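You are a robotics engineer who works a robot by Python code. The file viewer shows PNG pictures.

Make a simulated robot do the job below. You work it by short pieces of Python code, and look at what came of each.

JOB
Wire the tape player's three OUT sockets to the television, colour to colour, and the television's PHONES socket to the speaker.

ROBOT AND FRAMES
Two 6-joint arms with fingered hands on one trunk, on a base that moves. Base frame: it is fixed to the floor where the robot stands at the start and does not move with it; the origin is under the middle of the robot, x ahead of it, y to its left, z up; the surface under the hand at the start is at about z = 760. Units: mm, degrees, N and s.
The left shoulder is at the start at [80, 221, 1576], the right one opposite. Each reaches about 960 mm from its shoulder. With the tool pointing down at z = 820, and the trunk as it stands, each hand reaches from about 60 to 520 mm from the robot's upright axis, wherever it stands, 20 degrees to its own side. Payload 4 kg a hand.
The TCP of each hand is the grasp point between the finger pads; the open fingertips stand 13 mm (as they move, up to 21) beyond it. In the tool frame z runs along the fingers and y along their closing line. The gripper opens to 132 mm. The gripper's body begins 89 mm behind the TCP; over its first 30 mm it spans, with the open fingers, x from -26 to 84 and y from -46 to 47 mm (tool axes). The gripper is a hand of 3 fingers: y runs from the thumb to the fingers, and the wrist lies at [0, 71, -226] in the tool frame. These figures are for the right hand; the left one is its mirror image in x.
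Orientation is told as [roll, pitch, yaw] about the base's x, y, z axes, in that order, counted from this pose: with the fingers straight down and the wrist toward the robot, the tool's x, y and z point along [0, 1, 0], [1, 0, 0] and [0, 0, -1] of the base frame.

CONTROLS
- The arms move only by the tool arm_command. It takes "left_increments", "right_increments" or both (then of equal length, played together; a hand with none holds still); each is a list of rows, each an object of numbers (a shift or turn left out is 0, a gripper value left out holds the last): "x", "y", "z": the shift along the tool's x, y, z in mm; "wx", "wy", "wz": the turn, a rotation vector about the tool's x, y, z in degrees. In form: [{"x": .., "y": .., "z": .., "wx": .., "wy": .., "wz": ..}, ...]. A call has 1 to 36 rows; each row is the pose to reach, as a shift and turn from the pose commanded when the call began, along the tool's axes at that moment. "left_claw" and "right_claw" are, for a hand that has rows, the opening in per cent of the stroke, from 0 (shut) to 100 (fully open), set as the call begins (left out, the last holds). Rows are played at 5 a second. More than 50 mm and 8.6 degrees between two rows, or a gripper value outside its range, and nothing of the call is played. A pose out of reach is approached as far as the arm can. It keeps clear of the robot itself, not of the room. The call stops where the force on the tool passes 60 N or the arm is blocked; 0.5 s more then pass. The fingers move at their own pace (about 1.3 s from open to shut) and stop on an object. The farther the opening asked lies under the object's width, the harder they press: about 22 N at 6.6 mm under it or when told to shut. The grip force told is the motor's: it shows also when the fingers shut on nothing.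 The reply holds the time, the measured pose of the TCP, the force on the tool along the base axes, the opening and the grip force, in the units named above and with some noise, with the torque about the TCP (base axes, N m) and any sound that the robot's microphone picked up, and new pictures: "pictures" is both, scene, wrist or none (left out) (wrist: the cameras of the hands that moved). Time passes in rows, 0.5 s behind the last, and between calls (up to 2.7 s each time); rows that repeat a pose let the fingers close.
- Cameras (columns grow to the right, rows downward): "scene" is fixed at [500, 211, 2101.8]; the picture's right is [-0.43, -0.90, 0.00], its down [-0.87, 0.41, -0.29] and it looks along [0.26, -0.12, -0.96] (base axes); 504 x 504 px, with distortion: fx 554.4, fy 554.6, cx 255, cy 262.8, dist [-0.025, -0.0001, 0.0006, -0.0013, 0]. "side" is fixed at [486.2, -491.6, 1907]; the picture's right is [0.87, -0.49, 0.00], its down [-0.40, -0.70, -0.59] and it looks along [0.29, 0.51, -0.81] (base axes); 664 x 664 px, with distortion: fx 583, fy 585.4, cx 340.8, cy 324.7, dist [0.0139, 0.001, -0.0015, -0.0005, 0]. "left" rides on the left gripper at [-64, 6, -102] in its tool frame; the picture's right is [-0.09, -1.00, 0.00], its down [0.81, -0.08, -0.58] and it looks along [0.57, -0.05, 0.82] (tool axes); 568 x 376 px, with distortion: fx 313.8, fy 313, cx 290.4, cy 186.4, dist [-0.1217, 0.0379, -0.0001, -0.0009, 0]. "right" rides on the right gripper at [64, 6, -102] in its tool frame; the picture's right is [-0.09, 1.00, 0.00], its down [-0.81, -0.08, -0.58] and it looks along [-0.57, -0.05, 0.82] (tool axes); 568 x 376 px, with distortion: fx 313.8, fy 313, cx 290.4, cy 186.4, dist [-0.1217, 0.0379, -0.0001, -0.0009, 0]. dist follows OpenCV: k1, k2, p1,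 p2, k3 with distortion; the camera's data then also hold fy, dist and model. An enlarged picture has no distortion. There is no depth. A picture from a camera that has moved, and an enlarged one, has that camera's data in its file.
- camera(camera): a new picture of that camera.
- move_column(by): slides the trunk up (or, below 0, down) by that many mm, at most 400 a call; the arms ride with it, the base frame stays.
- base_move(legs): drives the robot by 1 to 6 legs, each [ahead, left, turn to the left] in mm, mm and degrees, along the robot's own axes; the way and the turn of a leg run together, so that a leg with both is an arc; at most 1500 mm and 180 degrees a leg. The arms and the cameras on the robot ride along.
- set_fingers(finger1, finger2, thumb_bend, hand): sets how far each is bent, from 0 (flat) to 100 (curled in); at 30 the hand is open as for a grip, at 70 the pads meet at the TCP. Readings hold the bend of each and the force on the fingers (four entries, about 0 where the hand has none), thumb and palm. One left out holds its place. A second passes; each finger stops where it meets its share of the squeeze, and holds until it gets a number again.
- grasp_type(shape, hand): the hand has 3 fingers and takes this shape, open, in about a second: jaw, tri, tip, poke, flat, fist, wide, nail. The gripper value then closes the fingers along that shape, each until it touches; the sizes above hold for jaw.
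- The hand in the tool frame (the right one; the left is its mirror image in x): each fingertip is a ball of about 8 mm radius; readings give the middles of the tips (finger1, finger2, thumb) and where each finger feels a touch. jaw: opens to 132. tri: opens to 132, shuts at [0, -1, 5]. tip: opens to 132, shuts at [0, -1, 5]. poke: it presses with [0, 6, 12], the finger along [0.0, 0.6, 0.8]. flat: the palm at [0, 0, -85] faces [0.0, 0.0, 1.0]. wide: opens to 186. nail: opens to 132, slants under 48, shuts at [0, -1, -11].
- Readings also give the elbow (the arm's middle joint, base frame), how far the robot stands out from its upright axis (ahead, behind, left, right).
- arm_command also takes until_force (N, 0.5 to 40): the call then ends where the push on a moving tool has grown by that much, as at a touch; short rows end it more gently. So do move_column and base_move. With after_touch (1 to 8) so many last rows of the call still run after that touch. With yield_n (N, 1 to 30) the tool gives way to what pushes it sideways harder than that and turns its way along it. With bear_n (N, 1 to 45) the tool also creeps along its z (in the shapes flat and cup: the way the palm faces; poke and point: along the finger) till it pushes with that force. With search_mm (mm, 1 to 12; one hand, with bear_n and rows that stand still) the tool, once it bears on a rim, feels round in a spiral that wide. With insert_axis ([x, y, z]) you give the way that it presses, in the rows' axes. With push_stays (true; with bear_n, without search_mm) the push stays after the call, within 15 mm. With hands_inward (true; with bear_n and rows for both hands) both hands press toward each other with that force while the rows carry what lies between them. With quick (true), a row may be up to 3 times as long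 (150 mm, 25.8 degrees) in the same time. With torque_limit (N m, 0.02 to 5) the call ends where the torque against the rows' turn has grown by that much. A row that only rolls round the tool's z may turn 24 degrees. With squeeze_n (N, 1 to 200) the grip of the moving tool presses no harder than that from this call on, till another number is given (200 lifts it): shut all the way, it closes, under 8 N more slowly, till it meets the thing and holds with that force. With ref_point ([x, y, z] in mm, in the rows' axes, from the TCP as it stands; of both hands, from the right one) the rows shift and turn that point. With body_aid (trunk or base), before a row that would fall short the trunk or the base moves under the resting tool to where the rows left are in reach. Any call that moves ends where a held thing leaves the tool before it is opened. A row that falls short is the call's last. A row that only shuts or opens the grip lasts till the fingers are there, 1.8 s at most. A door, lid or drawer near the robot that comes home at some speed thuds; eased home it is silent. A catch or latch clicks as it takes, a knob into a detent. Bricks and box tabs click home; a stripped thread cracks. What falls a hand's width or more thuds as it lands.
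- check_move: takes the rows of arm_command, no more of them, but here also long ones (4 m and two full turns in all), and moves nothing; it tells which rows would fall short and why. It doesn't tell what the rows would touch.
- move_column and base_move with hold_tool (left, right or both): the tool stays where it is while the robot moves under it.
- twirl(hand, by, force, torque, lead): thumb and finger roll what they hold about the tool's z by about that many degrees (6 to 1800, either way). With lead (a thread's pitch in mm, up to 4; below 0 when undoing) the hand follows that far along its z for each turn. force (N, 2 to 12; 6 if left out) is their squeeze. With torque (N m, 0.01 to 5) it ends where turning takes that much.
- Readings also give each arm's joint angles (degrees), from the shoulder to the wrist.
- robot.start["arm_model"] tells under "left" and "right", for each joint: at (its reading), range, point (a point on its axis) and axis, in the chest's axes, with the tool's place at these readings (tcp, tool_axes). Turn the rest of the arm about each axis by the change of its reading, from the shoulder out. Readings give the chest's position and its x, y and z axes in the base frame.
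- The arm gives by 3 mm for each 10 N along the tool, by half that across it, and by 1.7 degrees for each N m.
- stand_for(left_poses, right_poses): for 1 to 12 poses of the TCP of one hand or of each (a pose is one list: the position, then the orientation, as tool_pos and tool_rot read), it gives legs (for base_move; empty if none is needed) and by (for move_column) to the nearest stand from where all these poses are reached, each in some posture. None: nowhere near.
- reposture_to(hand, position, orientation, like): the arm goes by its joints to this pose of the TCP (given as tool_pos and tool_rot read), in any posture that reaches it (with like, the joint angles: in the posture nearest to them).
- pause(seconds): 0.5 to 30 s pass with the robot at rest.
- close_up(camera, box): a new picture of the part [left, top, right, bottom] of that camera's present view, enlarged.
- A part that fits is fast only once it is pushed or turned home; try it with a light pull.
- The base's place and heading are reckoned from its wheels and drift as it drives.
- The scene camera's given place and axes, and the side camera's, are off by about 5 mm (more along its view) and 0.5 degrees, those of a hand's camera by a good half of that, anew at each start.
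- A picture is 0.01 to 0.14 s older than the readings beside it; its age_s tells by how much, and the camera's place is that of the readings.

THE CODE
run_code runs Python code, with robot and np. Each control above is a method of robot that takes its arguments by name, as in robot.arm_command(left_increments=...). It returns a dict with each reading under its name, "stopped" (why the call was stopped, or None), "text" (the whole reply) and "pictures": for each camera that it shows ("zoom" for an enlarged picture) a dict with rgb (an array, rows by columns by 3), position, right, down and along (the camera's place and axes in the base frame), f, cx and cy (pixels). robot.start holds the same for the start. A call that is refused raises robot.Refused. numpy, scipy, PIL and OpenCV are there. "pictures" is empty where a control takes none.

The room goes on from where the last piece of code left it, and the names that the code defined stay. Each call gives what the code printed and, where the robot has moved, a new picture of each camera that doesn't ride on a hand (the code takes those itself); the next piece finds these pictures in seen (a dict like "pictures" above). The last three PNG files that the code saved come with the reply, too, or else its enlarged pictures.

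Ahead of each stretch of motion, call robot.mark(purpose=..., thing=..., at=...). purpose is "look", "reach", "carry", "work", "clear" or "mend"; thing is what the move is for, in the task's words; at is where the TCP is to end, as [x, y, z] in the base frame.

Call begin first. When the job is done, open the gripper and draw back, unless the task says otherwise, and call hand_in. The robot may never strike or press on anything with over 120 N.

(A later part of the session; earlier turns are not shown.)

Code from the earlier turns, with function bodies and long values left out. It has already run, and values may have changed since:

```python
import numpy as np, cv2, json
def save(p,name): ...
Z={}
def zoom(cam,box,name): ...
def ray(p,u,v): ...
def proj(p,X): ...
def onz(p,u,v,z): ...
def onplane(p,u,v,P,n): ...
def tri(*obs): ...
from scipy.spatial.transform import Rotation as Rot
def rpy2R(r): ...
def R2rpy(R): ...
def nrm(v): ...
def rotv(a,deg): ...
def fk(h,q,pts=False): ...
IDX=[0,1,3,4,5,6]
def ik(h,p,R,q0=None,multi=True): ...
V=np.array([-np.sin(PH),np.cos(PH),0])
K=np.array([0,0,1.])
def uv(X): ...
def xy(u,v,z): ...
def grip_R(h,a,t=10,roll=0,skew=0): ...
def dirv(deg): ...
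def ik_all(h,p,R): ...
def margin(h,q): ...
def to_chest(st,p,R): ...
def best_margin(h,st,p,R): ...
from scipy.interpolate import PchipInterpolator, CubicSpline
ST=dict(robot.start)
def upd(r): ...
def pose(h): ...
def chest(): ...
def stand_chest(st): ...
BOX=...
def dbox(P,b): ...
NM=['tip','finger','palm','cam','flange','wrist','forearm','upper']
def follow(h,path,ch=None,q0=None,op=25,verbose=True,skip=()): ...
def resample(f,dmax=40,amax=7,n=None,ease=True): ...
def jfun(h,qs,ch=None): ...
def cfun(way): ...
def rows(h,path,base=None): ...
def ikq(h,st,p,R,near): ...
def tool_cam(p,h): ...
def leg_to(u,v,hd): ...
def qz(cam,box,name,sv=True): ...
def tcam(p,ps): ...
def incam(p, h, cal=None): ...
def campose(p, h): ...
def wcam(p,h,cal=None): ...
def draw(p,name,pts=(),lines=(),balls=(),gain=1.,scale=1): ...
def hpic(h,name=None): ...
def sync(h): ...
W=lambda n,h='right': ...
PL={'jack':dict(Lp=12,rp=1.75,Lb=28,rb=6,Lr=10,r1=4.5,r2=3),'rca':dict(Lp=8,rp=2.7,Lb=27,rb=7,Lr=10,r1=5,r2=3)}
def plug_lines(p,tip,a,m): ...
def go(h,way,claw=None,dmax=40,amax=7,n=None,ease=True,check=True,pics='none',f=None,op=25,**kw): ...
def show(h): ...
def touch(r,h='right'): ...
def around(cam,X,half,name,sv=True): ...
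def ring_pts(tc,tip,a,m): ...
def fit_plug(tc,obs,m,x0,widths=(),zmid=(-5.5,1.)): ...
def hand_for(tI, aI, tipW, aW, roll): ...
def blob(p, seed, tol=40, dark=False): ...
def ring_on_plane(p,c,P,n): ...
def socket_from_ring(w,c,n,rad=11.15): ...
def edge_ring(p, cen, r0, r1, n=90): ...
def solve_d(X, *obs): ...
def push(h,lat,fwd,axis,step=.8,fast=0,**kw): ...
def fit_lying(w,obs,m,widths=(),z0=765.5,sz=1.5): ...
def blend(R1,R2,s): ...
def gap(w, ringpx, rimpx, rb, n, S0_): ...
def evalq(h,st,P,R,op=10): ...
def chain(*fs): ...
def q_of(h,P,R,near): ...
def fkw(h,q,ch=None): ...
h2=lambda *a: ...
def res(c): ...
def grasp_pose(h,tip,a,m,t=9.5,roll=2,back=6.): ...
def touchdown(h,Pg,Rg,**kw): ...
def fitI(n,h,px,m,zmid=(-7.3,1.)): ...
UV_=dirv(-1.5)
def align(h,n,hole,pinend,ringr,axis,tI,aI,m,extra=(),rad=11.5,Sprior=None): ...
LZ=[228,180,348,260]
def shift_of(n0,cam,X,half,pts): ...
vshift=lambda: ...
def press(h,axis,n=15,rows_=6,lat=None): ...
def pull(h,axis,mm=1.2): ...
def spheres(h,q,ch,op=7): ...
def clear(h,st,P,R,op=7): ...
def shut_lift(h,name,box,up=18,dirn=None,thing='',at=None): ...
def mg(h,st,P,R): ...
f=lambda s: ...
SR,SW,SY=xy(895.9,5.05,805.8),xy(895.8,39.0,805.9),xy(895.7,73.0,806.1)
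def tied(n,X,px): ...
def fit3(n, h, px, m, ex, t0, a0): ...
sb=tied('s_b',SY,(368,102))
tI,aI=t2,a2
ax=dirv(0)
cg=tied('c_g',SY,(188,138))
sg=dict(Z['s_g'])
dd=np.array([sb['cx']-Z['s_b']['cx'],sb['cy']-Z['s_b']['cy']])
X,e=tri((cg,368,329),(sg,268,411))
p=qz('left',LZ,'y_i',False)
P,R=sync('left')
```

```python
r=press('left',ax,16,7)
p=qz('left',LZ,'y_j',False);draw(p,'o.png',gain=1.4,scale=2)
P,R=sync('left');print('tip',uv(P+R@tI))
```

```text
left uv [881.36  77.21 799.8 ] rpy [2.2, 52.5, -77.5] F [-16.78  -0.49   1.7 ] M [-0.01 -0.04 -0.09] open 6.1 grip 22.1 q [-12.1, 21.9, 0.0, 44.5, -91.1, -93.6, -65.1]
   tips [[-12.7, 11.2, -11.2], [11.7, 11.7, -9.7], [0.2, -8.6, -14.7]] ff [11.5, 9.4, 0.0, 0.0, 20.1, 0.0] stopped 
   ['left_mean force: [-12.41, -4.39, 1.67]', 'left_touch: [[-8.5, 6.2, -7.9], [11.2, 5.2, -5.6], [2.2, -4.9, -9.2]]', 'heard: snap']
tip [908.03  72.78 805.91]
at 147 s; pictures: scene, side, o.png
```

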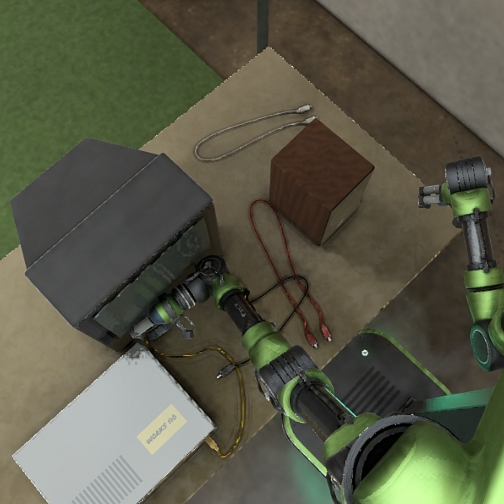

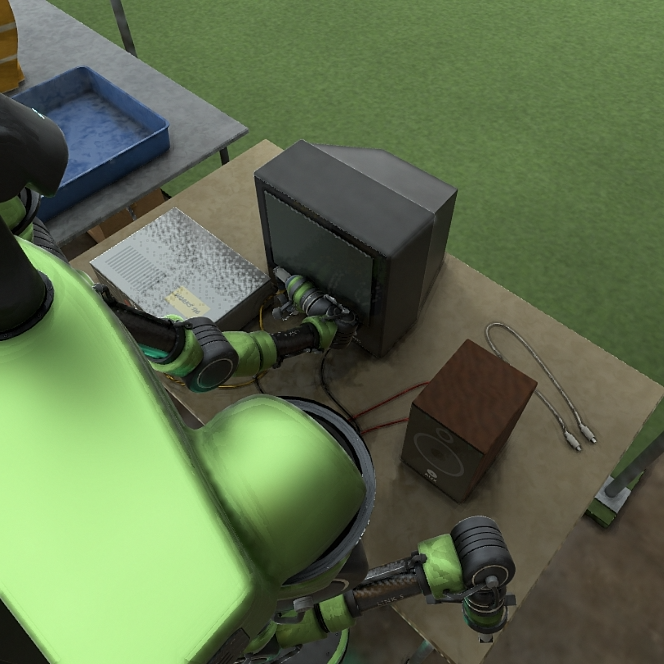

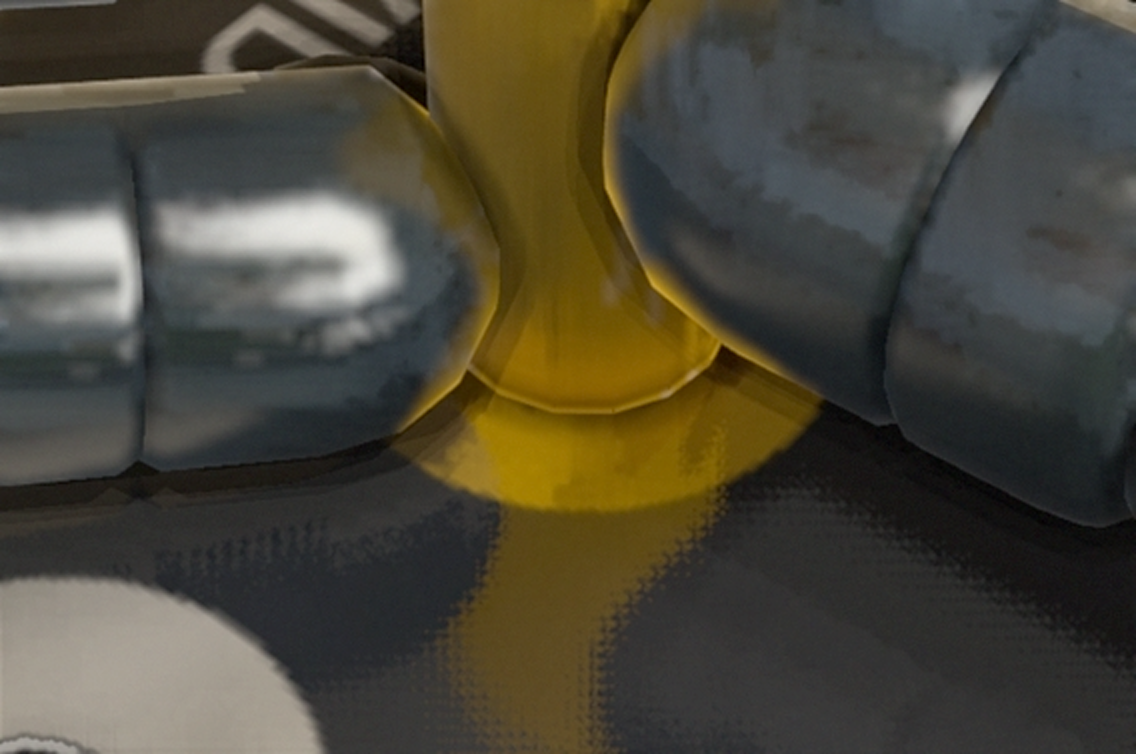

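```python
r=pull('left',ax,7.5)
P,R=sync('left');print('tip',uv(P+R@tI))
p=qz('left',LZ,'y_k',False);draw(p,'o.png',gain=1.4,scale=2)
```

```text
left uv [880.79  77.1  800.1 ] rpy [2.6, 52.3, -77.3] F [ 2.62 -1.27 -1.2 ] M [0.05 0.04 0.02] open 6.0 grip 22.1 q [-12.2, 20.6, 0.0, 46.9, -91.2, -93.4, -65.8]
   tips [[-12.7, 11.2, -11.2], [11.7, 11.7, -9.7], [0.2, -8.6, -14.7]] ff [9.7, 10.1, 0.1, 0.1, 17.7, 0.1] stopped 
   ['left_mean force: [-0.26, 0.15, -0.52]', 'left_touch: [[-9.4, 6.7, -7.3], [11.3, 5.8, -5.4], [0.9, -4.3, -8.8]]']
mean uv [-0.19  0.23 -0.52]
tip [908.79  72.9  806.34]
at 148 s; pictures: scene, side, o.png
```

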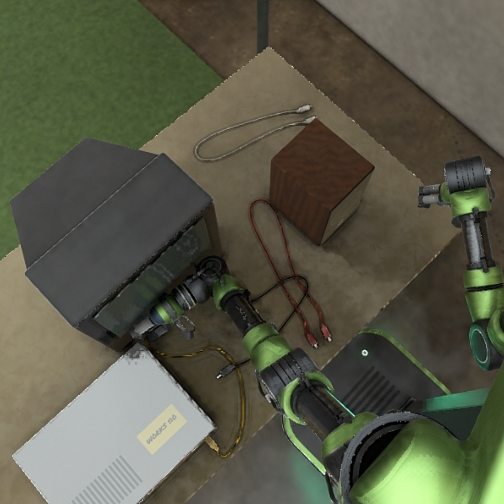

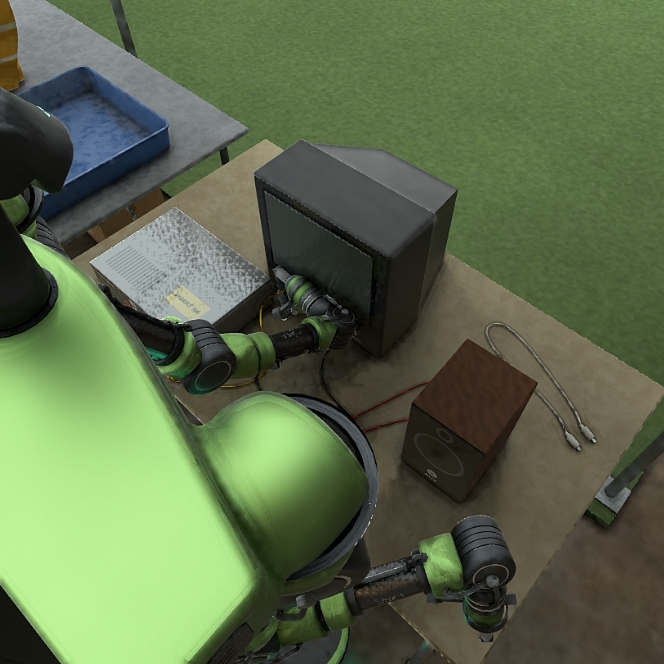

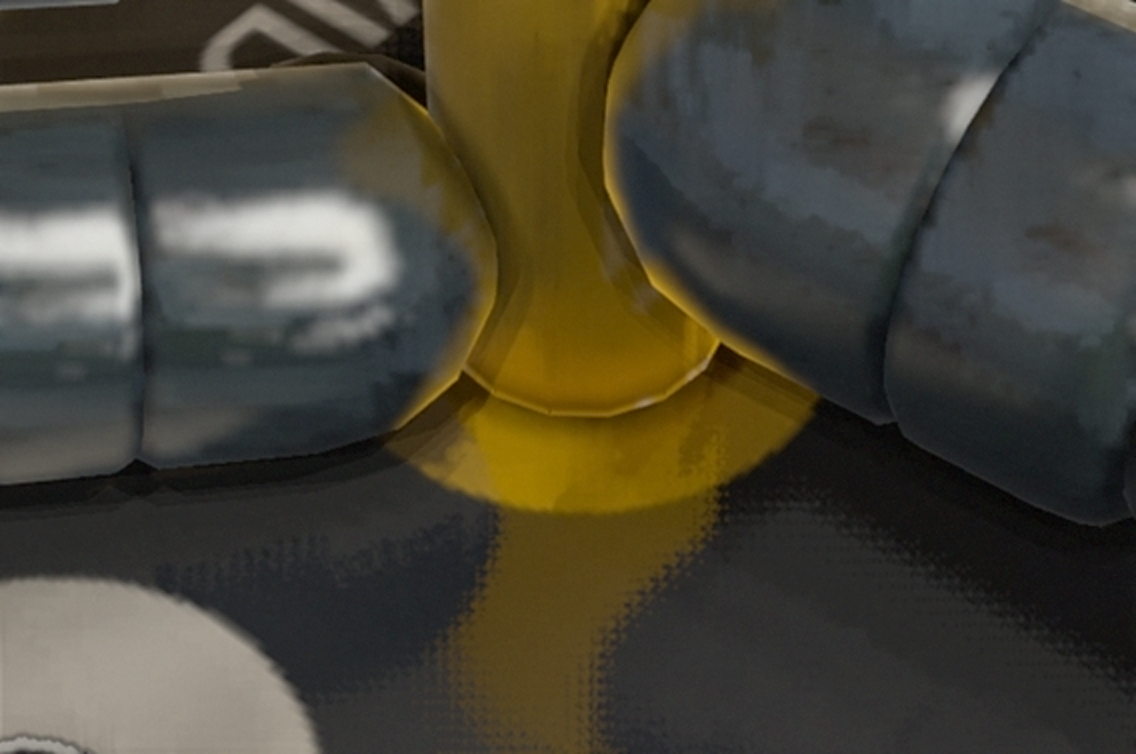

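```python
sc=seen['scene'];sd=seen['side']
for px in[(335,0),(400,60),(450,105),(503,152),(262,45),(503,250),(503,330)]: print(px,uv(onz(sc,*px,0)))
print('side post',uv(onz(sd,612,505,0)), [uv(onz(sd,*q,0)) for q in[(663,500),(663,663),(520,663)]])
qz('scene',[304,0,504,200],'fl_a');qz('side',[424,424,664,664],'fl_b')
around('side',xy(1020,-660,766),32,'w_s');around('scene',xy(1020,-660,766),26,'w_c',False)
print(ST['stands out'])
```

```text
(335, 0) [ 1612.66 -1587.15     0.  ]
(400, 60) [ 1185.56 -1548.2      0.  ]
(450, 105) [  881.69 -1525.91     0.  ]
(503, 152) [  578.23 -1507.26     0.  ]
(262, 45) [ 1678.82 -1169.52     0.  ]
(503, 250) [  312.42 -1156.01     0.  ]
(503, 330) [ 115.   -897.22    0.  ]
side post [1367.07 -884.11   -0.  ] [array([ 1491.97, -1004.31,     0.  ]), array([ 1037.51, -1190.06,     0.  ]), array([ 773.91, -883.68,    0.  ])]
[604.0, 290.0, 352.0, 457.0]
at 148 s; pictures: fl_a.png, fl_b.png, w_s.png
```

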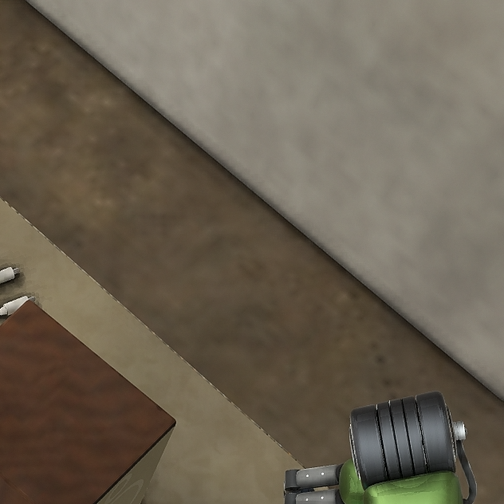

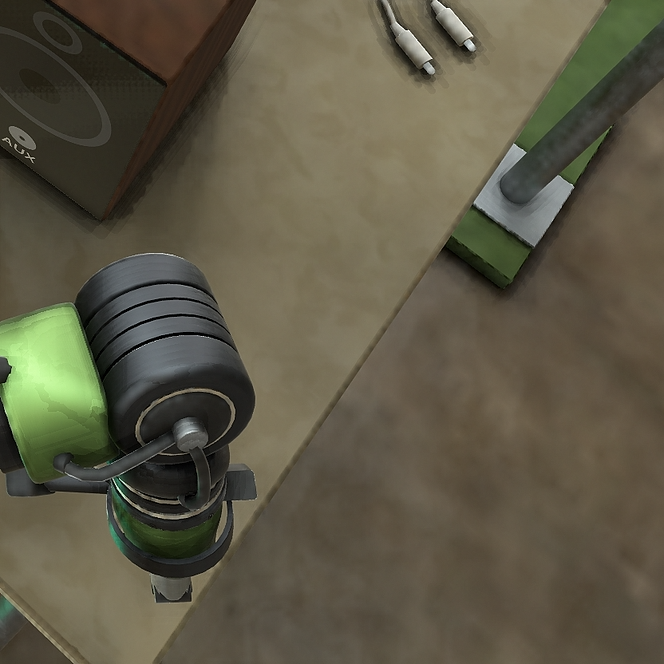

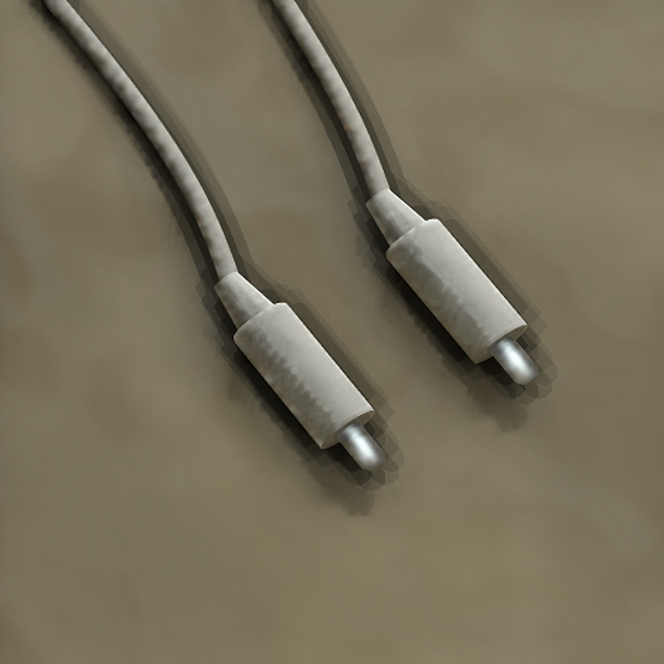

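```python
ws=Z['w_s']
pts={'Atip':(527,383),'Arear':(378,194),'Btip':(373,470),'Brear':(227,277)}
WP={k:onz(ws,*v,771.3)+xy(0,3.7,-5) for k,v in pts.items()}
for k in WP: print(k,uv(WP[k]))
aA=nrm(WP['Atip']-WP['Arear']);aB=nrm(WP['Btip']-WP['Brear']);print(np.degrees(np.arctan2(aA[1],aA[0]))-20,np.degrees(np.arctan2(aB[1],aB[0]))-20)
def arm_clear(h,st,P,R,op=20,boxes=('spk','tv')):
    qs=ik_all(h,*to_chest(st,P,R))
    if not qs: return None
    q=qs[0];S=spheres(h,q,stand_chest(st),op);Pu=uv(S[:,:3])
    return q,margin(h,q),min((dbox(Pu,BOX[b])-S[:,3]).min() for b in boxes)
def base_gap(st,pt):
    d=rotv(K,-st[2])@np.array([pt[0]-st[0],pt[1]-st[1],0]);e=np.maximum(np.abs(d[:2])-[280-60,290-60],0);return np.linalg.norm(e)-60
Pg,Rg=grasp_pose('left',WP['Btip'],aB,PL['rca'],10,2.5,6)
res=[]
for u in range(200,460,30):
  for v in range(-1060,-400,40):
    for hd in(-40,-30,-20,-10,0,10):
      st0=(u,v,hd,0)
      if base_gap(st0,(570,-690))<55: continue
      for dz in(-60,-120,-187,-250):
        st=(u,v,hd,dz);a=arm_clear('left',st,Pg,Rg)
        if a is None: continue
        q,m,c=a
        if m>8 and c>15 and q[3]>22: res.append((v,u,hd,dz,round(m),round(c),q[IDX].round()))
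res.sort(key=lambda r:-r[0])
print(len(res))
for r_ in res[:40]: print(r_)
```

```text
Atip [1031.81 -691.3   766.3 ]
Arear [1050.82 -648.93  766.3 ]
Btip [ 994.46 -676.39  766.3 ]
Brear [1013.76 -634.16  766.3 ]
-114.16557852462093 -114.55334493270274
0
at 148 s; pictures: none, as the robot has not moved
```

```python
res=[]
for u in range(170,800,30):
  for v in range(-1120,-400,40):
    for hd in(-40,-30,-20,-10,0,10,20,30,45):
      st0=(u,v,hd,0);g=base_gap(st0,(570,-690))
      if g<35: continue
      if u>330 and v>-1000: continue
      for dz in(-60,-120,-187,-250,-320):
        st=(u,v,hd,dz);a=arm_clear('left',st,Pg,Rg)
        if a is None: continue
        q,m,c=a
        if m>3 and c>0: res.append((v,u,hd,dz,round(m),round(c),round(g),q[IDX].round()))
res.sort(key=lambda r:(-r[0],-r[4]))
print(len(res));last=None;n=0
for r_ in res:
    if r_[0]!=last: last=r_[0];n=0
    n+=1
    if n<5: print(r_)
print(uv(Pg))
```

```text
1296
(-840, 230, -40, -187, 40, 2, 43, array([ 54.,  30.,  49.,  35., -57., 132.]))
(-840, 170, -40, -250, 37, 3, 82, array([ 52.,  42.,  40.,  33., -59., 135.]))
(-840, 200, -40, -250, 34, 4, 63, array([ 53.,  34.,  53.,  32., -64., 138.]))
(-840, 230, -40, -250, 32, 4, 43, array([ 54.,  28.,  64.,  31., -68., 140.]))
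(-880, 260, -40, -187, 43, 2, 55, array([ 59.,  26.,  55.,  35., -62., 129.]))
(-880, 290, -40, -120, 43, 0, 36, array([ 60.,  26.,  45.,  40., -54., 120.]))
(-880, 230, -40, -187, 42, 1, 74, array([ 58.,  33.,  44.,  37., -58., 127.]))
(-880, 290, -40, -187, 42, 2, 36, array([ 60.,  21.,  64.,  35., -66., 130.]))
(-920, 260, -40, -187, 44, 1, 85, array([ 63.,  30.,  50.,  37., -63., 125.]))
(-920, 260, -30, -187, 44, 1, 64, array([ 48.,  32.,  46.,  37., -59., 127.]))
(-920, 290, -40, -187, 43, 1, 66, array([ 64.,  24.,  60.,  36., -67., 126.]))
(-920, 290, -30, -187, 43, 2, 49, array([ 49.,  26.,  56.,  35., -63., 129.]))
(-960, 290, -30, -187, 48, 1, 84, array([ 53.,  29.,  51.,  37., -64., 124.]))
(-960, 320, -30, -187, 47, 1, 69, array([ 55.,  23.,  61.,  36., -68., 125.]))
(-960, 320, -20, -187, 45, 1, 49, array([ 41.,  26.,  55.,  36., -64., 127.]))
(-960, 230, -30, -250, 43, 2, 114, array([ 51.,  39.,  45.,  35., -66., 128.]))
(-1000, 440, -10, -120, 53, 0, 38, array([ 37.,  16.,  59.,  39., -62., 118.]))
(-1000, 410, -20, -120, 52, 0, 56, array([ 49.,  17.,  57.,  40., -63., 115.]))
(-1000, 740, 20, -60, 51, 0, 59, array([ 18.,  -8.,  78.,  42., -64., 105.]))
(-1000, 770, 30, -60, 51, 0, 78, array([  7.,  -7.,  76.,  42., -64., 105.]))
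(-1040, 680, 30, -60, 55, 0, 68, array([  4.,   9.,  58.,  43., -60., 106.]))
(-1040, 560, 0, -60, 54, 0, 60, array([ 35.,  10.,  57.,  43., -61., 105.]))
(-1040, 740, 45, -60, 54, 0, 78, array([ -9.,  11.,  56.,  43., -61., 103.]))
(-1040, 530, -10, -60, 53, 0, 62, array([ 47.,  11.,  56.,  43., -62., 103.]))
(-1080, 650, 20, -60, 52, 0, 104, array([ 19.,  11.,  55.,  43., -63., 101.]))
(-1080, 620, 10, -60, 51, 0, 103, array([ 30.,  10.,  56.,  43., -64., 101.]))
(-1080, 590, 0, -60, 50, 0, 100, array([ 42.,  10.,  56.,  42., -65.,  99.]))
(-1080, 680, 30, -60, 50, 0, 103, array([  8.,  14.,  52.,  43., -62., 101.]))
(-1120, 680, 20, -60, 48, 1, 152, array([ 26.,  12.,  53.,  42., -67.,  96.]))
(-1120, 710, 30, -60, 48, 1, 152, array([ 15.,  14.,  50.,  43., -66.,  96.]))
(-1120, 620, 10, -60, 47, 1, 142, array([ 34.,  16.,  49.,  43., -65.,  96.]))
(-1120, 650, 10, -60, 47, 1, 147, array([ 37.,  11.,  55.,  42., -68.,  95.]))
[1004.38 -652.11  759.  ]
at 148 s; pictures: none, as the robot has not moved
```

```python
BOX['spk']=([738,-549,760],[921,-397,1002])
print('right side of speaker check',[uv(onz(sd,*q,760)+xy(0,3.7,0)) for q in[(463,503)]],[uv(onz(sd,*q,1004)+xy(0,3.7,0)) for q in[(484,453),(536,384),(470,340),(412,405)]])
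def parts(h,st,P,R,op=20,b='spk'):
    qs=ik_all(h,*to_chest(st,P,R))
    if not qs: return 'far'
    q=qs[0];S=spheres(h,q,stand_chest(st),op);d=dbox(uv(S[:,:3]),BOX[b])-S[:,3]
    return q[IDX].round().astype(int),round(margin(h,q)),{NM[k]+str(k):int(d[S[:,4]==k].min()) for k in range(8) if d[S[:,4]==k].min()<70}
for t in(10,6,3):
    Pg,Rg=grasp_pose('left',WP['Btip'],aB,PL['rca'],t,2.5,6)
    for st in[(230,-840,-40,-187),(230,-800,-30,-187),(240,-900,-25,-187),(230,-950,-10,-187),(230,-750,-20,-187),(230,-700,-10,-187)]:
        print(t,st,round(base_gap(st,(570,-690))),parts('left',st,Pg,Rg))
p=hpic('right');save(p,'r_now.png')
```

```text
right side of speaker check [array([ 748.98, -552.  ,  760.  ])] [array([ 743.58, -547.67, 1004.  ]), array([ 915.35, -547.71, 1004.  ]), array([ 919.38, -406.14, 1004.  ]), array([ 738.2 , -404.49, 1004.  ])]
10 (230, -840, -40, -187) 43 (array([ 54,  30,  49,  35, -57, 132]), 40, {'finger1': 65, 'flange4': 26, 'wrist5': 4, 'forearm6': 8})
10 (230, -800, -30, -187) -20 (array([ 36,  33,  44,  33, -51, 139]), 33, {'finger1': 65, 'flange4': 26, 'wrist5': 5, 'forearm6': 0})
10 (240, -900, -25, -187) 40 (array([ 39,  39,  33,  38, -52, 127]), 31, {'finger1': 65, 'flange4': 26, 'wrist5': 3, 'forearm6': 8})
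10 (230, -950, -10, -187) 50 far
10 (230, -750, -20, -187) 19 (array([ 18,  43,  26,  33, -41, 141]), 24, {'finger1': 65, 'flange4': 26, 'wrist5': 6, 'forearm6': -9})
10 (230, -700, -10, -187) 53 far
6 (230, -840, -40, -187) 43 (array([ 52,  28,  53,  31, -56, 133]), 39, {'finger1': 67, 'flange4': 33, 'wrist5': 8, 'forearm6': 20})
6 (230, -800, -30, -187) -20 (array([ 34,  31,  47,  28, -50, 141]), 31, {'finger1': 67, 'flange4': 33, 'wrist5': 9, 'forearm6': 10})
6 (240, -900, -25, -187) 40 (array([ 38,  36,  39,  33, -52, 129]), 37, {'finger1': 67, 'flange4': 33, 'wrist5': 8, 'forearm6': 20})
6 (230, -950, -10, -187) 50 far
6 (230, -750, -20, -187) 19 (array([ 17,  40,  32,  27, -41, 146]), 26, {'finger1': 67, 'flange4': 33, 'wrist5': 10, 'forearm6': 1})
6 (230, -700, -10, -187) 53 far
3 (230, -840, -40, -187) 43 (array([ 51,  27,  55,  28, -55, 134]), 38, {'finger1': 67, 'flange4': 39, 'wrist5': 13, 'forearm6': 29})
3 (230, -800, -30, -187) -20 (array([ 33,  30,  50,  25, -50, 142]), 30, {'finger1': 68, 'flange4': 39, 'wrist5': 13, 'forearm6': 19})
3 (240, -900, -25, -187) 40 (array([ 37,  34,  43,  30, -51, 131]), 41, {'finger1': 68, 'flange4': 39, 'wrist5': 13, 'forearm6': 30})
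3 (230, -950, -10, -187) 50 far
3 (230, -750, -20, -187) 19 (array([ 16,  38,  35,  22, -41, 148]), 24, {'finger1': 68, 'flange4': 39, 'wrist5': 14, 'forearm6': 9})
3 (230, -700, -10, -187) 53 far
at 148 s; pictures: r_now.png
```

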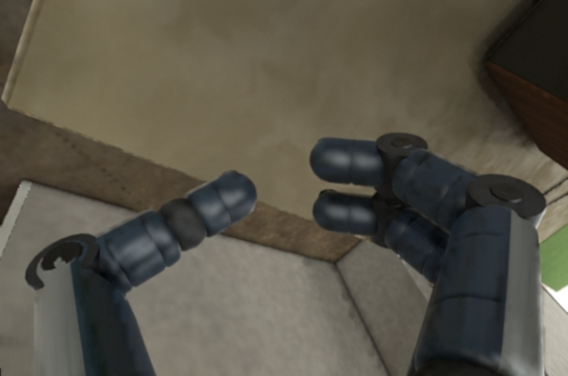

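```python
w=W('right','right')
for q in[(22,181),(120,205),(250,240),(335,263),(365,240)]: print(q,uv(onz(w,*q,0)))
UVc=UV_;SvY=xy(604.5,122.7+4,804);SvW=xy(605.4,156.7+4,804);SvR=xy(606.3,190.5+4,804)
tn,an=np.array([27.5,-1.7,-5]),nrm([1,-.08,.1])
for st in[(230,-550,0,-187),(260,-450,0,-187),(282,-350,0,-187),(303,-265,0,-187),(282,-200,0,-187),(282,-91,0,-187),(282,-91,0,-140),(303,-265,0,-120)]:
    print(st,[ (roll,)+(lambda a:(a[1],a[0].tolist()) if a!='far' else (a,))(parts('left',st,*hand_for(tn,an,SvW+UVc*10,UVc,roll),b='vcr')) for roll in(-25,-40)])
```

```text
(22, 181) [  459.64 -1492.56     0.  ]
(120, 205) [  773.09 -1486.42     0.  ]
(250, 240) [ 1383.09 -1504.09     0.  ]
(335, 263) [ 2047.49 -1536.34     0.  ]
(365, 240) [ 2083.05 -1298.52     0.  ]
(230, -550, 0, -187) [(-25, 16, [64, 34, 50, 0, -67, -156]), (-40, 'far')]
(260, -450, 0, -187) [(-25, 18, [62, 15, 80, 0, -78, -154]), (-40, 16, [65, 24, 64, 6, -85, -156])]
(282, -350, 0, -187) [(-25, 22, [58, 0, 99, -2, -82, -150]), (-40, 19, [62, 7, 88, 6, -91, -153])]
(303, -265, 0, -187) [(-25, 27, [52, -13, 111, -3, -82, -145]), (-40, 22, [58, -6, 102, 6, -93, -149])]
(282, -200, 0, -187) [(-25, 31, [40, -18, 116, -7, -82, -132]), (-40, 24, [48, -12, 108, 5, -91, -139])]
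(282, -91, 0, -187) [(-25, 26, [17, -26, 121, -12, -83, -109]), (-40, 27, [30, -22, 116, 4, -88, -121])]
(282, -91, 0, -140) [(-25, 34, [17, -26, 113, -12, -76, -107]), (-40, 35, [30, -22, 108, 4, -80, -122])]
(303, -265, 0, -120) [(-25, 28, [52, -12, 100, -3, -71, -144]), (-40, 22, [58, -5, 90, 6, -82, -150])]
at 148 s; pictures: none, as the robot has not moved
```

```python
def cur_stand():
    x,y,h0=ST['robot x, y, heading'];a=uv(np.array([x,y,0.]));return (a[0],a[1],h0-20,ST['chest position'][2]-1576)
def legs_for(sts,st=None):
    st=st or cur_stand();out=[];tr=[]
    for s in sts:
        th=s[2]-st[2];d=rotv(K,-st[2])@np.array([s[0]-st[0],s[1]-st[1],0.]);d2=rotv(K,-th/2)@d/np.sinc(np.radians(th)/2/np.pi)
        out.append([float(d2[0]),float(d2[1]),float(th)])
        for a in np.linspace(0,1,13)[1:]:
            e=rotv(K,st[2]+th*a/2)@d2*a*np.sinc(np.radians(th*a)/2/np.pi);tr.append((st[0]+e[0],st[1]+e[1],st[2]+th*a,st[3]))
        st=(s[0],s[1],s[2],st[3])
    return out,tr
BOXW=dict(BOX,wall=([455,-1700,0],[2100,-1485,2500]))
def ride_check(tr,qL,qR):
    o={'leg':round(min(base_gap(s,(570,-690)) for s in tr))}
    for h,q in(('left',qL),('right',qR)):
        for i,s in enumerate(tr):
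            S=spheres(h,np.array(q,float),stand_chest(s),20);Pu=uv(S[:,:3])
            for b in BOXW:
                d=(dbox(Pu,BOXW[b])-S[:,3]).min()
                if d<min(150,o.get(h+':'+b,(1e9,))[0]): o[h+':'+b]=(round(d),i)
    return o
def chain(fs,ws):
    ws=np.r_[0,np.cumsum(ws)]/np.sum(ws)
    def f(s):
        i=min(np.searchsorted(ws,s,side='right')-1,len(fs)-1);return fs[i]((s-ws[i])/(ws[i+1]-ws[i]))
    return f
def qfun(h,qs,ch=None,p0=None):
    # joint-space spline through qs, tied to the pose p0 at its start
    ch=ch or chest();qs=np.array(qs,float);d=np.abs(np.diff(qs,axis=0)).max(1)**.7;t=np.r_[0,np.cumsum(d)]/d.sum()
    sp=PchipInterpolator(t,qs) if len(qs)>2 else (lambda s:qs[0]+(qs[1]-qs[0])*s)
    T0,R0_=fkw(h,qs[0],ch);dp=(p0[0]-T0) if p0 else 0*T0;dR=Rot.from_matrix(p0[1]@R0_.T).as_rotvec() if p0 else 0*T0
    def f(s):
        T_,R_=fkw(h,sp(s),ch);return T_+dp*(1-s),Rot.from_rotvec(dR*(1-s)).as_matrix()@R_
    return f
stR=(240,-890,-28,-187)
Pg,Rg=grasp_pose('left',WP['Btip'],aB,PL['rca'],4,2.5,6.5)
print('pick',parts('left',stR,Pg,Rg),'gap',base_gap(stR,(570,-690)))
Ptr=xy(730,-690,1045);Rtr=grip_R('left',dirv(-100),4,0)
qtr=ik_all('left',*to_chest(stR,Ptr,Rtr))[0];print('travel q',qtr.round(),'now at',uv(fkw('left',qtr)[0]))
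legs,tr=legs_for([(205,-660,-6),(240,-890,-28)]);print(np.round(legs),ride_check(tr,qtr,ST['right_joint angles']))
P0,R0_=sync('left');z_=R0_[:,2]
q0=np.array(ST['left_joint angles']);q1=q_of('left',P0-z_*14,R0_,q0);q2=q_of('left',P0-z_*50-ax*14,R0_,q1)
q3=q_of('left',xy(770,10,935),grip_R('left',dirv(-22),8,32),q2);print(q3.round())
f=qfun('left',[q_of('left',P0,R0_,q0),q1,q2,q3,qtr],p0=(P0,R0_))
path=resample(f,42,7.5);Q=follow('left',path,op=19)
print(np.array([uv(p[0]) for p in path]).round())
```

```text
pick (array([ 40,  32,  46,  31, -53, 131]), 41, {'finger1': 67, 'flange4': 36, 'wrist5': 11, 'forearm6': 26}) gap 41.51513429112936
travel q [  43.   -1.    0.  145.   20. -107.  168.] now at [ 642.47  142.78 1042.15]
[[ -77. -399.   -6.]
 [ 101. -211.  -22.]] {'leg': -19, 'left:spk': (51, 19), 'right:table': (81, 1), 'right:wall': (137, 23)}
[ -19.  -10.    0.  119.  -70.  -87. -104.]
  left 52 rows; joint margin 2 at row 51 min|q6| 87 end [  43.   -1.  145.   20. -107.  168.] {'tv:tip': (1, 0), 'tv:finger': (2, 0), 'vcr:tip': (20, 0), 'vcr:finger': (19, 0), 'table:tip': (28, 0), 'table:finger': (26, 0), 'phones:wrist': (26, 0)}
[[ 878.   63.  815.]
 [ 855.   39.  838.]
 [ 822.   34.  862.]
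 [ 794.   29.  889.]
 [ 774.   21.  919.]
 [ 772.    5.  938.]
 [ 778.   -9.  949.]
 [ 786.  -19.  959.]
 [ 793.  -26.  969.]
 [ 800.  -32.  979.]
 [ 807.  -35.  990.]
 [ 814.  -36. 1001.]
 [ 820.  -35. 1012.]
 [ 826.  -33. 1024.]
 [ 831.  -28. 1036.]
 [ 836.  -23. 1047.]
 [ 840.  -16. 1059.]
 [ 843.   -7. 1070.]
 [ 845.    3. 1080.]
 [ 846.   14. 1090.]
 [ 846.   26. 1099.]
 [ 845.   39. 1107.]
 [ 843.   53. 1114.]
 [ 839.   66. 1120.]
 [ 835.   81. 1125.]
 [ 830.   95. 1129.]
 [ 824.  109. 1131.]
 [ 816.  123. 1132.]
 [ 808.  136. 1132.]
 [ 800.  149. 1131.]
 [ 790.  160. 1129.]
 [ 781.  171. 1125.]
 [ 770.  181. 1121.]
 [ 760.  189. 1116.]
 [ 749.  196. 1110.]
 [ 738.  201. 1104.]
 [ 728.  205. 1097.]
 [ 717.  208. 1090.]
 [ 707.  209. 1083.]
 [ 697.  209. 1076.]
 [ 688.  207. 1070.]
 [ 680.  204. 1063.]
 [ 672.  200. 1058.]
 [ 665.  195. 1052.]
 [ 659.  189. 1048.]
 [ 654.  182. 1044.]
 [ 650.  175. 1042.]
 [ 647.  167. 1040.]
 [ 644.  159. 1040.]
 [ 643.  151. 1040.]
 [ 643.  146. 1041.]
 [ 642.  143. 1042.]]
at 148 s; pictures: none, as the robot has not moved
```

```python
def both(h,st,P,R):
    return [(q[IDX].round().astype(int).tolist(),round(margin(h,q))) for q in ik_all(h,*to_chest(st,P,R))]
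for z in(759,800,900,1000,1080):
    P=Pg.copy();P[2]=z;print(z,both('left',stR,P,Rg))
for st in[(230,-850,-38,-187),(260,-930,-25,-187),(280,-960,-22,-187),(240,-890,-28,-120)]: print(st,round(base_gap(st,(570,-690))),both('left',st,Pg,Rg))
print('red picks')
rB=(xy(556,-239,766.3),dirv(157));rA=(xy(571,-202,766.3),dirv(157))
for h in('right','left'):
  for st in[(303,-265,0,-187),(235,-540,0,-187),(282,-91,0,-140),(200,-400,0,-187),(282,-400,0,-187)]:
    print(h,st,both(h,st,*grasp_pose(h,*rB,PL['rca'],10,2.5,6)))
```

```text
759 [([40, 32, 46, 31, -53, 131], 41), ([40, 32, 46, -149, 53, -49], 15)]
800 [([40, 30, 57, 28, -60, 136], 36), ([40, 30, 57, -152, 60, -44], 12)]
900 [([40, 30, 74, 25, -75, 144], 28), ([40, 30, 74, -155, 75, -36], 9)]
1000 [([40, 34, 84, 24, -89, 150], 22), ([40, 34, 84, -156, 89, -30], 8)]
1080 [([40, 40, 89, 24, -98, 155], 17), ([40, 40, 89, -156, 98, -25], 8)]
(230, -850, -38, -187) 45 [([50, 28, 53, 30, -55, 133], 39), ([50, 28, 53, -150, 55, -47], 14)]
(260, -930, -25, -187) 59 [([41, 31, 47, 32, -55, 128], 44), ([41, 31, 47, -148, 55, -52], 16)]
(280, -960, -22, -187) 69 [([40, 30, 49, 33, -57, 126], 46), ([40, 30, 49, -147, 57, -54], 17)]
(240, -890, -28, -120) 42 []
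red picks
right (303, -265, 0, -187) [([-38, -17, 107, 28, -63, 148], 24), ([-38, -17, 107, -152, 63, -32], 12)]
right (235, -540, 0, -187) [([-57, 24, 59, 18, -48, 166], 6), ([-57, 24, 59, -162, 48, -14], 2)]
right (282, -91, 0, -140) [([2, -21, 102, 39, -78, 107], 37), ([2, -21, 102, -141, 78, -73], 23)]
right (200, -400, 0, -187) [([-44, 9, 81, 25, -59, 153], 19), ([-44, 9, 81, -155, 59, -27], 9)]
right (282, -400, 0, -187) [([-52, 0, 91, 20, -58, 163], 9), ([-52, 0, 91, -160, 58, -17], 4)]
left (303, -265, 0, -187) [([-32, -11, 102, 39, -93, 104], 22), ([-32, -11, 102, -141, 93, -76], 22)]
left (235, -540, 0, -187) [([19, -5, 96, 25, -122, 60], -7), ([19, -5, 96, -155, 122, -120], -7)]
left (282, -91, 0, -140) [([-50, 11, 70, 39, -74, 112], 41), ([-50, 11, 70, -141, 74, -68], 23)]
left (200, -400, 0, -187) [([-4, -2, 94, 35, -110, 82], 5), ([-4, -2, 94, -145, 110, -98], 5)]
left (282, -400, 0, -187) [([-6, -15, 105, 35, -109, 83], 6), ([-6, -15, 105, -145, 109, -97], 6)]
at 148 s; pictures: none, as the robot has not moved
```

```python
stR=(255,-925,-25,-187)
def best_via(st0,st1,gmin=45):
    best=None
    for u in range(120,260,10):
        for v in range(-900,-500,25):
            for hd in(0,-5,-10,-15,-20,-25):
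                legs,tr=legs_for([(u,v,hd),st1[:3]],st0);g=min(base_gap(s,(570,-690)) for s in tr)
                if g<gmin: continue
                c=sum(max(np.hypot(*l[:2]),9*abs(l[2])) for l in legs)
                if best is None or c<best[0]: best=(c,(u,v,hd),g)
    return best
print(best_via(cur_stand(),stR))
Pg,Rg=grasp_pose('left',WP['Btip'],aB,PL['rca'],4,2.5,6.5)
print(both('left',stR,Pg,Rg),parts('left',stR,Pg,Rg))
qtr=np.array([5,5,0,125,-85,-70,-90.]);P_,R_=fkw('left',qtr);print('travel',uv(P_),uv(R_[:,2]),'at R',uv(fkw('left',qtr,stand_chest(stR))[0]))
qpre=ik_all('left',*to_chest(stR,xy(975,-700,1075),grip_R('left',dirv(-120),-12,0)))[1];print(qpre.round())
ch=stand_chest(stR);pp=[fkw('left',qtr+(qpre-qtr)*s,ch) for s in np.linspace(0,1,11)]
print(np.array([np.r_[uv(p[0]),100*uv(p[1][:,2])] for p in pp]).round())
```

```text
None
[([40, 32, 46, 32, -54, 128], 44), ([40, 32, 46, -148, 54, -52], 16)] (array([ 40,  32,  46,  32, -54, 128]), 44, {'finger1': 67, 'flange4': 36, 'wrist5': 11, 'forearm6': 29})
travel [ 844.48  193.59 1173.39] [ 0.59  0.72 -0.37] at R [ 938.13 -738.77 1176.61]
[  31.   28.    0.  107. -165.   96.  -34.]
[[ 938. -739. 1177.   84.   40.  -37.]
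 [ 971. -749. 1245.   93.   35.  -13.]
 [ 996. -775. 1297.   97.   23.    4.]
 [1018. -809. 1325.   99.    8.   11.]
 [1038. -842. 1324.  100.   -7.    7.]
 [1057. -863. 1298.   98.  -17.   -8.]
 [1071. -865. 1253.   93.  -21.  -29.]
 [1074. -845. 1198.   83.  -16.  -53.]
 [1060. -805. 1144.   66.   -5.  -75.]
 [1027. -753. 1100.   41.    8.  -91.]
 [ 975. -700. 1075.   10.   18.  -98.]]
at 148 s; pictures: none, as the robot has not moved
```

```python
legs,tr=legs_for([(225,-390,0),(185,-800,-8),stR[:3]]);print(np.round(legs),[round(base_gap(s,(570,-690))) for s in tr[::2]])
def jcheck(h,qa,qb,st,n=21):
    ch=stand_chest(st);pp=[fkw(h,qa+(qb-qa)*s,ch) for s in np.linspace(0,1,n)];P=np.array([p[0] for p in pp]);d=P[-1]-P[0]
    t=np.clip((P-P[0])@d/(d@d),0,1);dev=np.linalg.norm(P-P[0]-np.outer(t,d),axis=1).max();o={}
    for s in np.linspace(0,1,n):
        S=spheres(h,qa+(qb-qa)*s,ch,20);Pu=uv(S[:,:3])
        for b in BOXW:
            e=(dbox(Pu,BOXW[b])-S[:,3]).min()
            if e<o.get(b,200): o[b]=round(e)
    print('dev %.0f sink %.0f'%(dev,min(P[0,2],P[-1,2])-P[:,2].min()),o,uv(P[::4]).round().tolist())
qpre=ik_all('left',*to_chest(stR,xy(1000,-740,880),grip_R('left',dirv(-114),4,0)))[1];print('pre',qpre.round())
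for qtr in([-10,-25,0,120,-75,-85,-75],[-10,-30,0,120,-80,-80,-70],[-5,-35,0,125,-80,-70,-70]):
    qtr=np.array(qtr,float);P_,R_=fkw('left',qtr);print('travel',uv(P_).round(),uv(R_[:,2]),ride_check(tr,qtr,ST['right_joint angles']))
    jcheck('left',qtr,qpre,stR)
```

```text
[[ -78. -125.    0.]
 [ -11. -412.   -8.]
 [ 103. -100.  -17.]] [132, 116, 103, 93, 86, 83, 73, 76, 82, 85, 87, 87, 73, 46, 19, 6, 17, 43]
pre [  32.   24.    0.   79. -157.   70.  -31.]
travel [683.  91. 887.] [ 0.39  0.5  -0.77] {'leg': 6, 'left:vcr': (31, 0), 'left:table': (108, 0), 'left:spk': (66, 28), 'right:spk': (137, 0), 'right:table': (81, 6), 'right:wall': (89, 35)}
dev 196 sink 0 {'spk': 118, 'table': 120} [[748.0, -764.0, 890.0], [888.0, -820.0, 960.0], [980.0, -881.0, 998.0], [1034.0, -905.0, 972.0], [1045.0, -855.0, 912.0], [1000.0, -740.0, 880.0]]
travel [665. 100. 886.] [ 0.45  0.53 -0.72] {'leg': 6, 'left:vcr': (21, 0), 'left:table': (103, 33), 'left:spk': (73, 29), 'right:spk': (137, 0), 'right:table': (81, 6), 'right:wall': (89, 35)}
dev 184 sink 1 {'spk': 118, 'table': 109} [[737.0, -748.0, 888.0], [869.0, -821.0, 943.0], [959.0, -887.0, 969.0], [1015.0, -907.0, 945.0], [1033.0, -854.0, 898.0], [1000.0, -740.0, 880.0]]
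travel [656. 109. 903.] [ 0.51  0.49 -0.71] {'leg': 6, 'left:vcr': (32, 0), 'left:table': (120, 34), 'left:spk': (72, 29), 'right:spk': (137, 0), 'right:table': (81, 6), 'right:wall': (89, 35)}
dev 168 sink 3 {'spk': 118, 'table': 117} [[732.0, -736.0, 906.0], [855.0, -810.0, 949.0], [942.0, -875.0, 962.0], [999.0, -895.0, 934.0], [1022.0, -846.0, 891.0], [1000.0, -740.0, 880.0]]
at 148 s; pictures: none, as the robot has not moved
```

```python
legs,tr=legs_for([(230,-390,0),(155,-875,-25),stR[:3]]);print(np.round(legs),[round(base_gap(s,(570,-690))) for s in tr[::2]])
qpre=ik_all('left',*to_chest(stR,xy(1015,-775,870),grip_R('left',dirv(-114),4,0)))[1];print('pre',qpre.round())
qtr=np.array([-12,-32,0,124,-82,-72,-68.]);P_,R_=fkw('left',qtr);print('travel',uv(P_).round(),uv(R_[:,2]),ride_check(tr,qtr,ST['right_joint angles']))
jcheck('left',qtr,qpre,stR)
P0,R0_=sync('left');z_=R0_[:,2];Ptr,Rtr=fkw('left',qtr)
way=[(P0-z_*14,R0_),(P0-z_*48-ax*16,R0_),(xy(770,35,885),blend(R0_,Rtr,.5)),(Ptr,Rtr)]
path=resample(cfun([(P0,R0_)]+way),30,7);Q=follow('left',path,op=19)
print(np.array([uv(p[0]) for p in path]).round().tolist())
```

```text
[[ -73. -125.    0.]
 [  32. -494.  -25.]
 [ 112.   -3.    0.]] [131, 116, 102, 91, 83, 79, 68, 76, 77, 70, 55, 50, 72, 64, 59, 56, 55, 56]
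pre [  28.   26.    0.   75. -158.   66.  -28.]
travel [692.  77. 916.] [ 0.6   0.45 -0.66] {'leg': 45, 'left:vcr': (56, 0), 'left:table': (131, 0), 'left:spk': (60, 18), 'right:spk': (137, 0), 'right:table': (81, 6), 'right:wall': (89, 35)}
dev 182 sink 1 {'spk': 143, 'table': 112} [[751.0, -780.0, 919.0], [864.0, -859.0, 960.0], [947.0, -924.0, 968.0], [1005.0, -942.0, 934.0], [1032.0, -888.0, 886.0], [1015.0, -775.0, 870.0]]
  left 10 rows; joint margin 18 at row 1 min|q6| 72 end [-12. -32. 124. -82. -72. -68.] {'tv:tip': (-1, 0), 'tv:finger': (0, 0), 'vcr:tip': (17, 0), 'vcr:finger': (16, 0), 'table:tip': (24, 0), 'table:finger': (23, 0), 'phones:wrist': (21, 0)}
[[880.0, 68.0, 811.0], [864.0, 47.0, 826.0], [843.0, 35.0, 843.0], [818.0, 31.0, 859.0], [793.0, 30.0, 873.0], [767.0, 36.0, 887.0], [741.0, 46.0, 898.0], [717.0, 59.0, 908.0], [700.0, 71.0, 914.0], [692.0, 77.0, 916.0]]
at 148 s; pictures: none, as the robot has not moved
```

```python
robot.mark(purpose='clear',thing='yellow plug in the television VIDEO socket',at=[float(x) for x in Ptr])
r=upd(robot.arm_command(left_increments=[{}],left_claw=15));show('left')
P0,R0_=sync('left');z_=R0_[:,2]
way=[(P0-z_*14,R0_),(P0-z_*48-ax*16,R0_),(xy(770,35,885),blend(R0_,Rtr,.5)),(Ptr,Rtr)]
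r=go('left',way,dmax=28,op=19,check=False)
around('scene',xy(800,20,790),60,'c_y')
```

```text
left uv [878.6   76.94 799.3 ] rpy [2.6, 52.3, -77.5] F [-0.32  0.86  0.1 ] M [-0.02  0.03  0.03] open 19.8 grip 0.0 q [-12.2, 20.4, 0.0, 47.1, -91.2, -93.5, -65.9]
   tips [[-12.0, 18.4, -11.4], [11.8, 18.2, -11.0], [-0.4, -18.2, -11.8]] ff [0.1, 0.0, 0.1, 0.0, 0.0, 0.1] stopped 
left uv [692.29  74.09 917.  ] rpy [33.7, 37.3, -75.1] F [-0.95  0.03  0.3 ] M [-0.01 -0.01 -0.01] open 19.8 grip 0.0 q [-13.6, -32.2, 0.0, 124.3, -82.3, -73.4, -67.7]
   tips [[-12.0, 18.4, -11.4], [11.8, 18.2, -11.0], [-0.4, -18.2, -11.8]] ff [0.0, 0.1, 0.1, 0.1, 0.1, 0.0] stopped 
   []
at 153 s; pictures: scene, side, c_y.png
```

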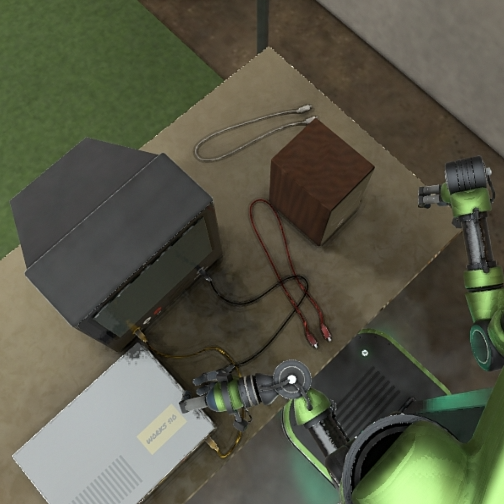

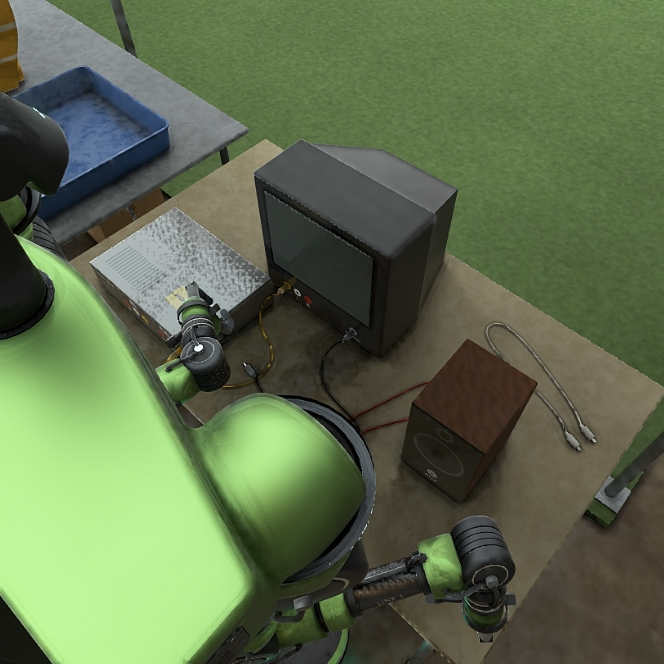

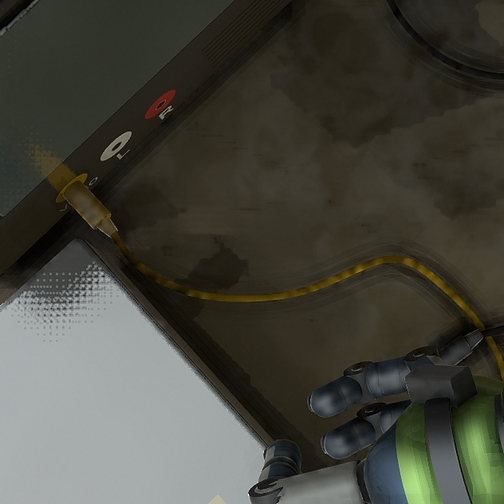

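```python
legs,tr=legs_for([(230,-390,0),(155,-875,-25),stR[:3]]);print(np.round(legs),ride_check(tr,ST['left_joint angles'],ST['right_joint angles']))
robot.mark(purpose='reach',thing='white plug behind the speaker',at=[float(x) for x in Pg])
r=upd(robot.base_move(legs=legs));print(r['stopped'],cur_stand());show('left');show('right');touch(r,'left')
```

```text
[[ -73. -125.    0.]
 [  32. -494.  -25.]
 [ 112.   -3.    0.]] {'leg': 45, 'left:vcr': (60, 0), 'left:table': (132, 0), 'left:spk': (62, 18), 'right:spk': (136, 0), 'right:table': (79, 0), 'right:wall': (89, 35)}
None (np.float64(254.4814570648725), np.float64(-918.8512980946043), -25.3, -189.0)
left uv [ 750.87 -779.52  916.8 ] rpy [33.6, 37.2, -100.3] F [ 0.7   0.17 -0.1 ] M [ 0.02 -0.02 -0.02] open 19.8 grip 0.0 q [-13.7, -32.2, 0.0, 124.3, -82.2, -73.5, -67.8]
   tips [[-12.0, 18.4, -11.4], [11.8, 18.2, -11.0], [-0.4, -18.2, -11.8]] ff [0.0, 0.0, 0.1, 0.0, 0.1, 0.0] stopped 
right uv [  362.7  -1405.41   838.9 ] rpy [-10.1, -17.0, 39.2] F [-0.69  0.15 -0.8 ] M [ 0.01 -0.03 -0.03] open 19.2 grip 0.1 q [35.9, -20.5, 0.0, 125.2, -24.5, -99.5, -80.6]
   tips [[11.9, 17.8, -11.6], [-12.6, 17.5, -9.9], [0.2, -18.9, -11.8]] ff [0.0, 0.0, 0.1, 0.0, 0.0, 0.0] stopped 
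   []
at 158 s; pictures: scene, side
```

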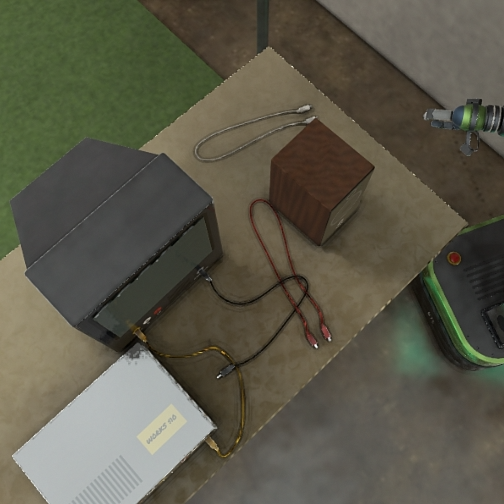

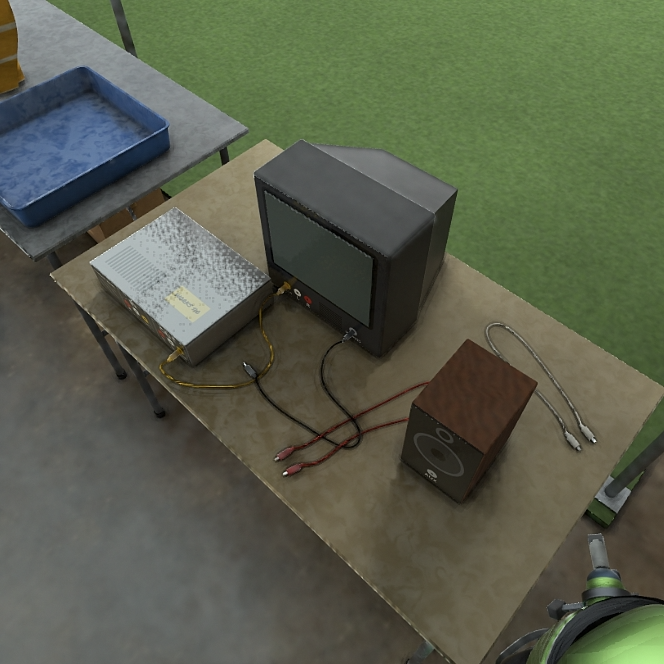

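```python
qz('side',[140,300,450,500],'s_all')
around('side',xy(604,190,804),30,'s_vcr');around('scene',xy(604,170,804),24,'c_vcr',False)
around('side',xy(740,-474,804),22,'s_aux',False);around('scene',xy(740,-474,804),20,'c_aux',False)
around('side',xy(585,-235,766),28,'s_red',False);around('scene',xy(585,-235,766),24,'c_red',False)
around('side',xy(890,35,806),26,'s_tv',False);around('scene',xy(890,35,806),24,'c_tv',False)
p=hpic('left','lw0');w=W('lw0','left')
b=BOX['spk'];cs=[xy(738,-549,760),xy(921,-549,760),xy(921,-549,1002),xy(738,-549,1002),xy(738,-549,760)]
draw(w,'o.png',pts=[WP[k] for k in WP],lines=[cs],gain=1.2,scale=2)
```

```text
at 158 s; pictures: s_all.png, s_vcr.png, o.png
```

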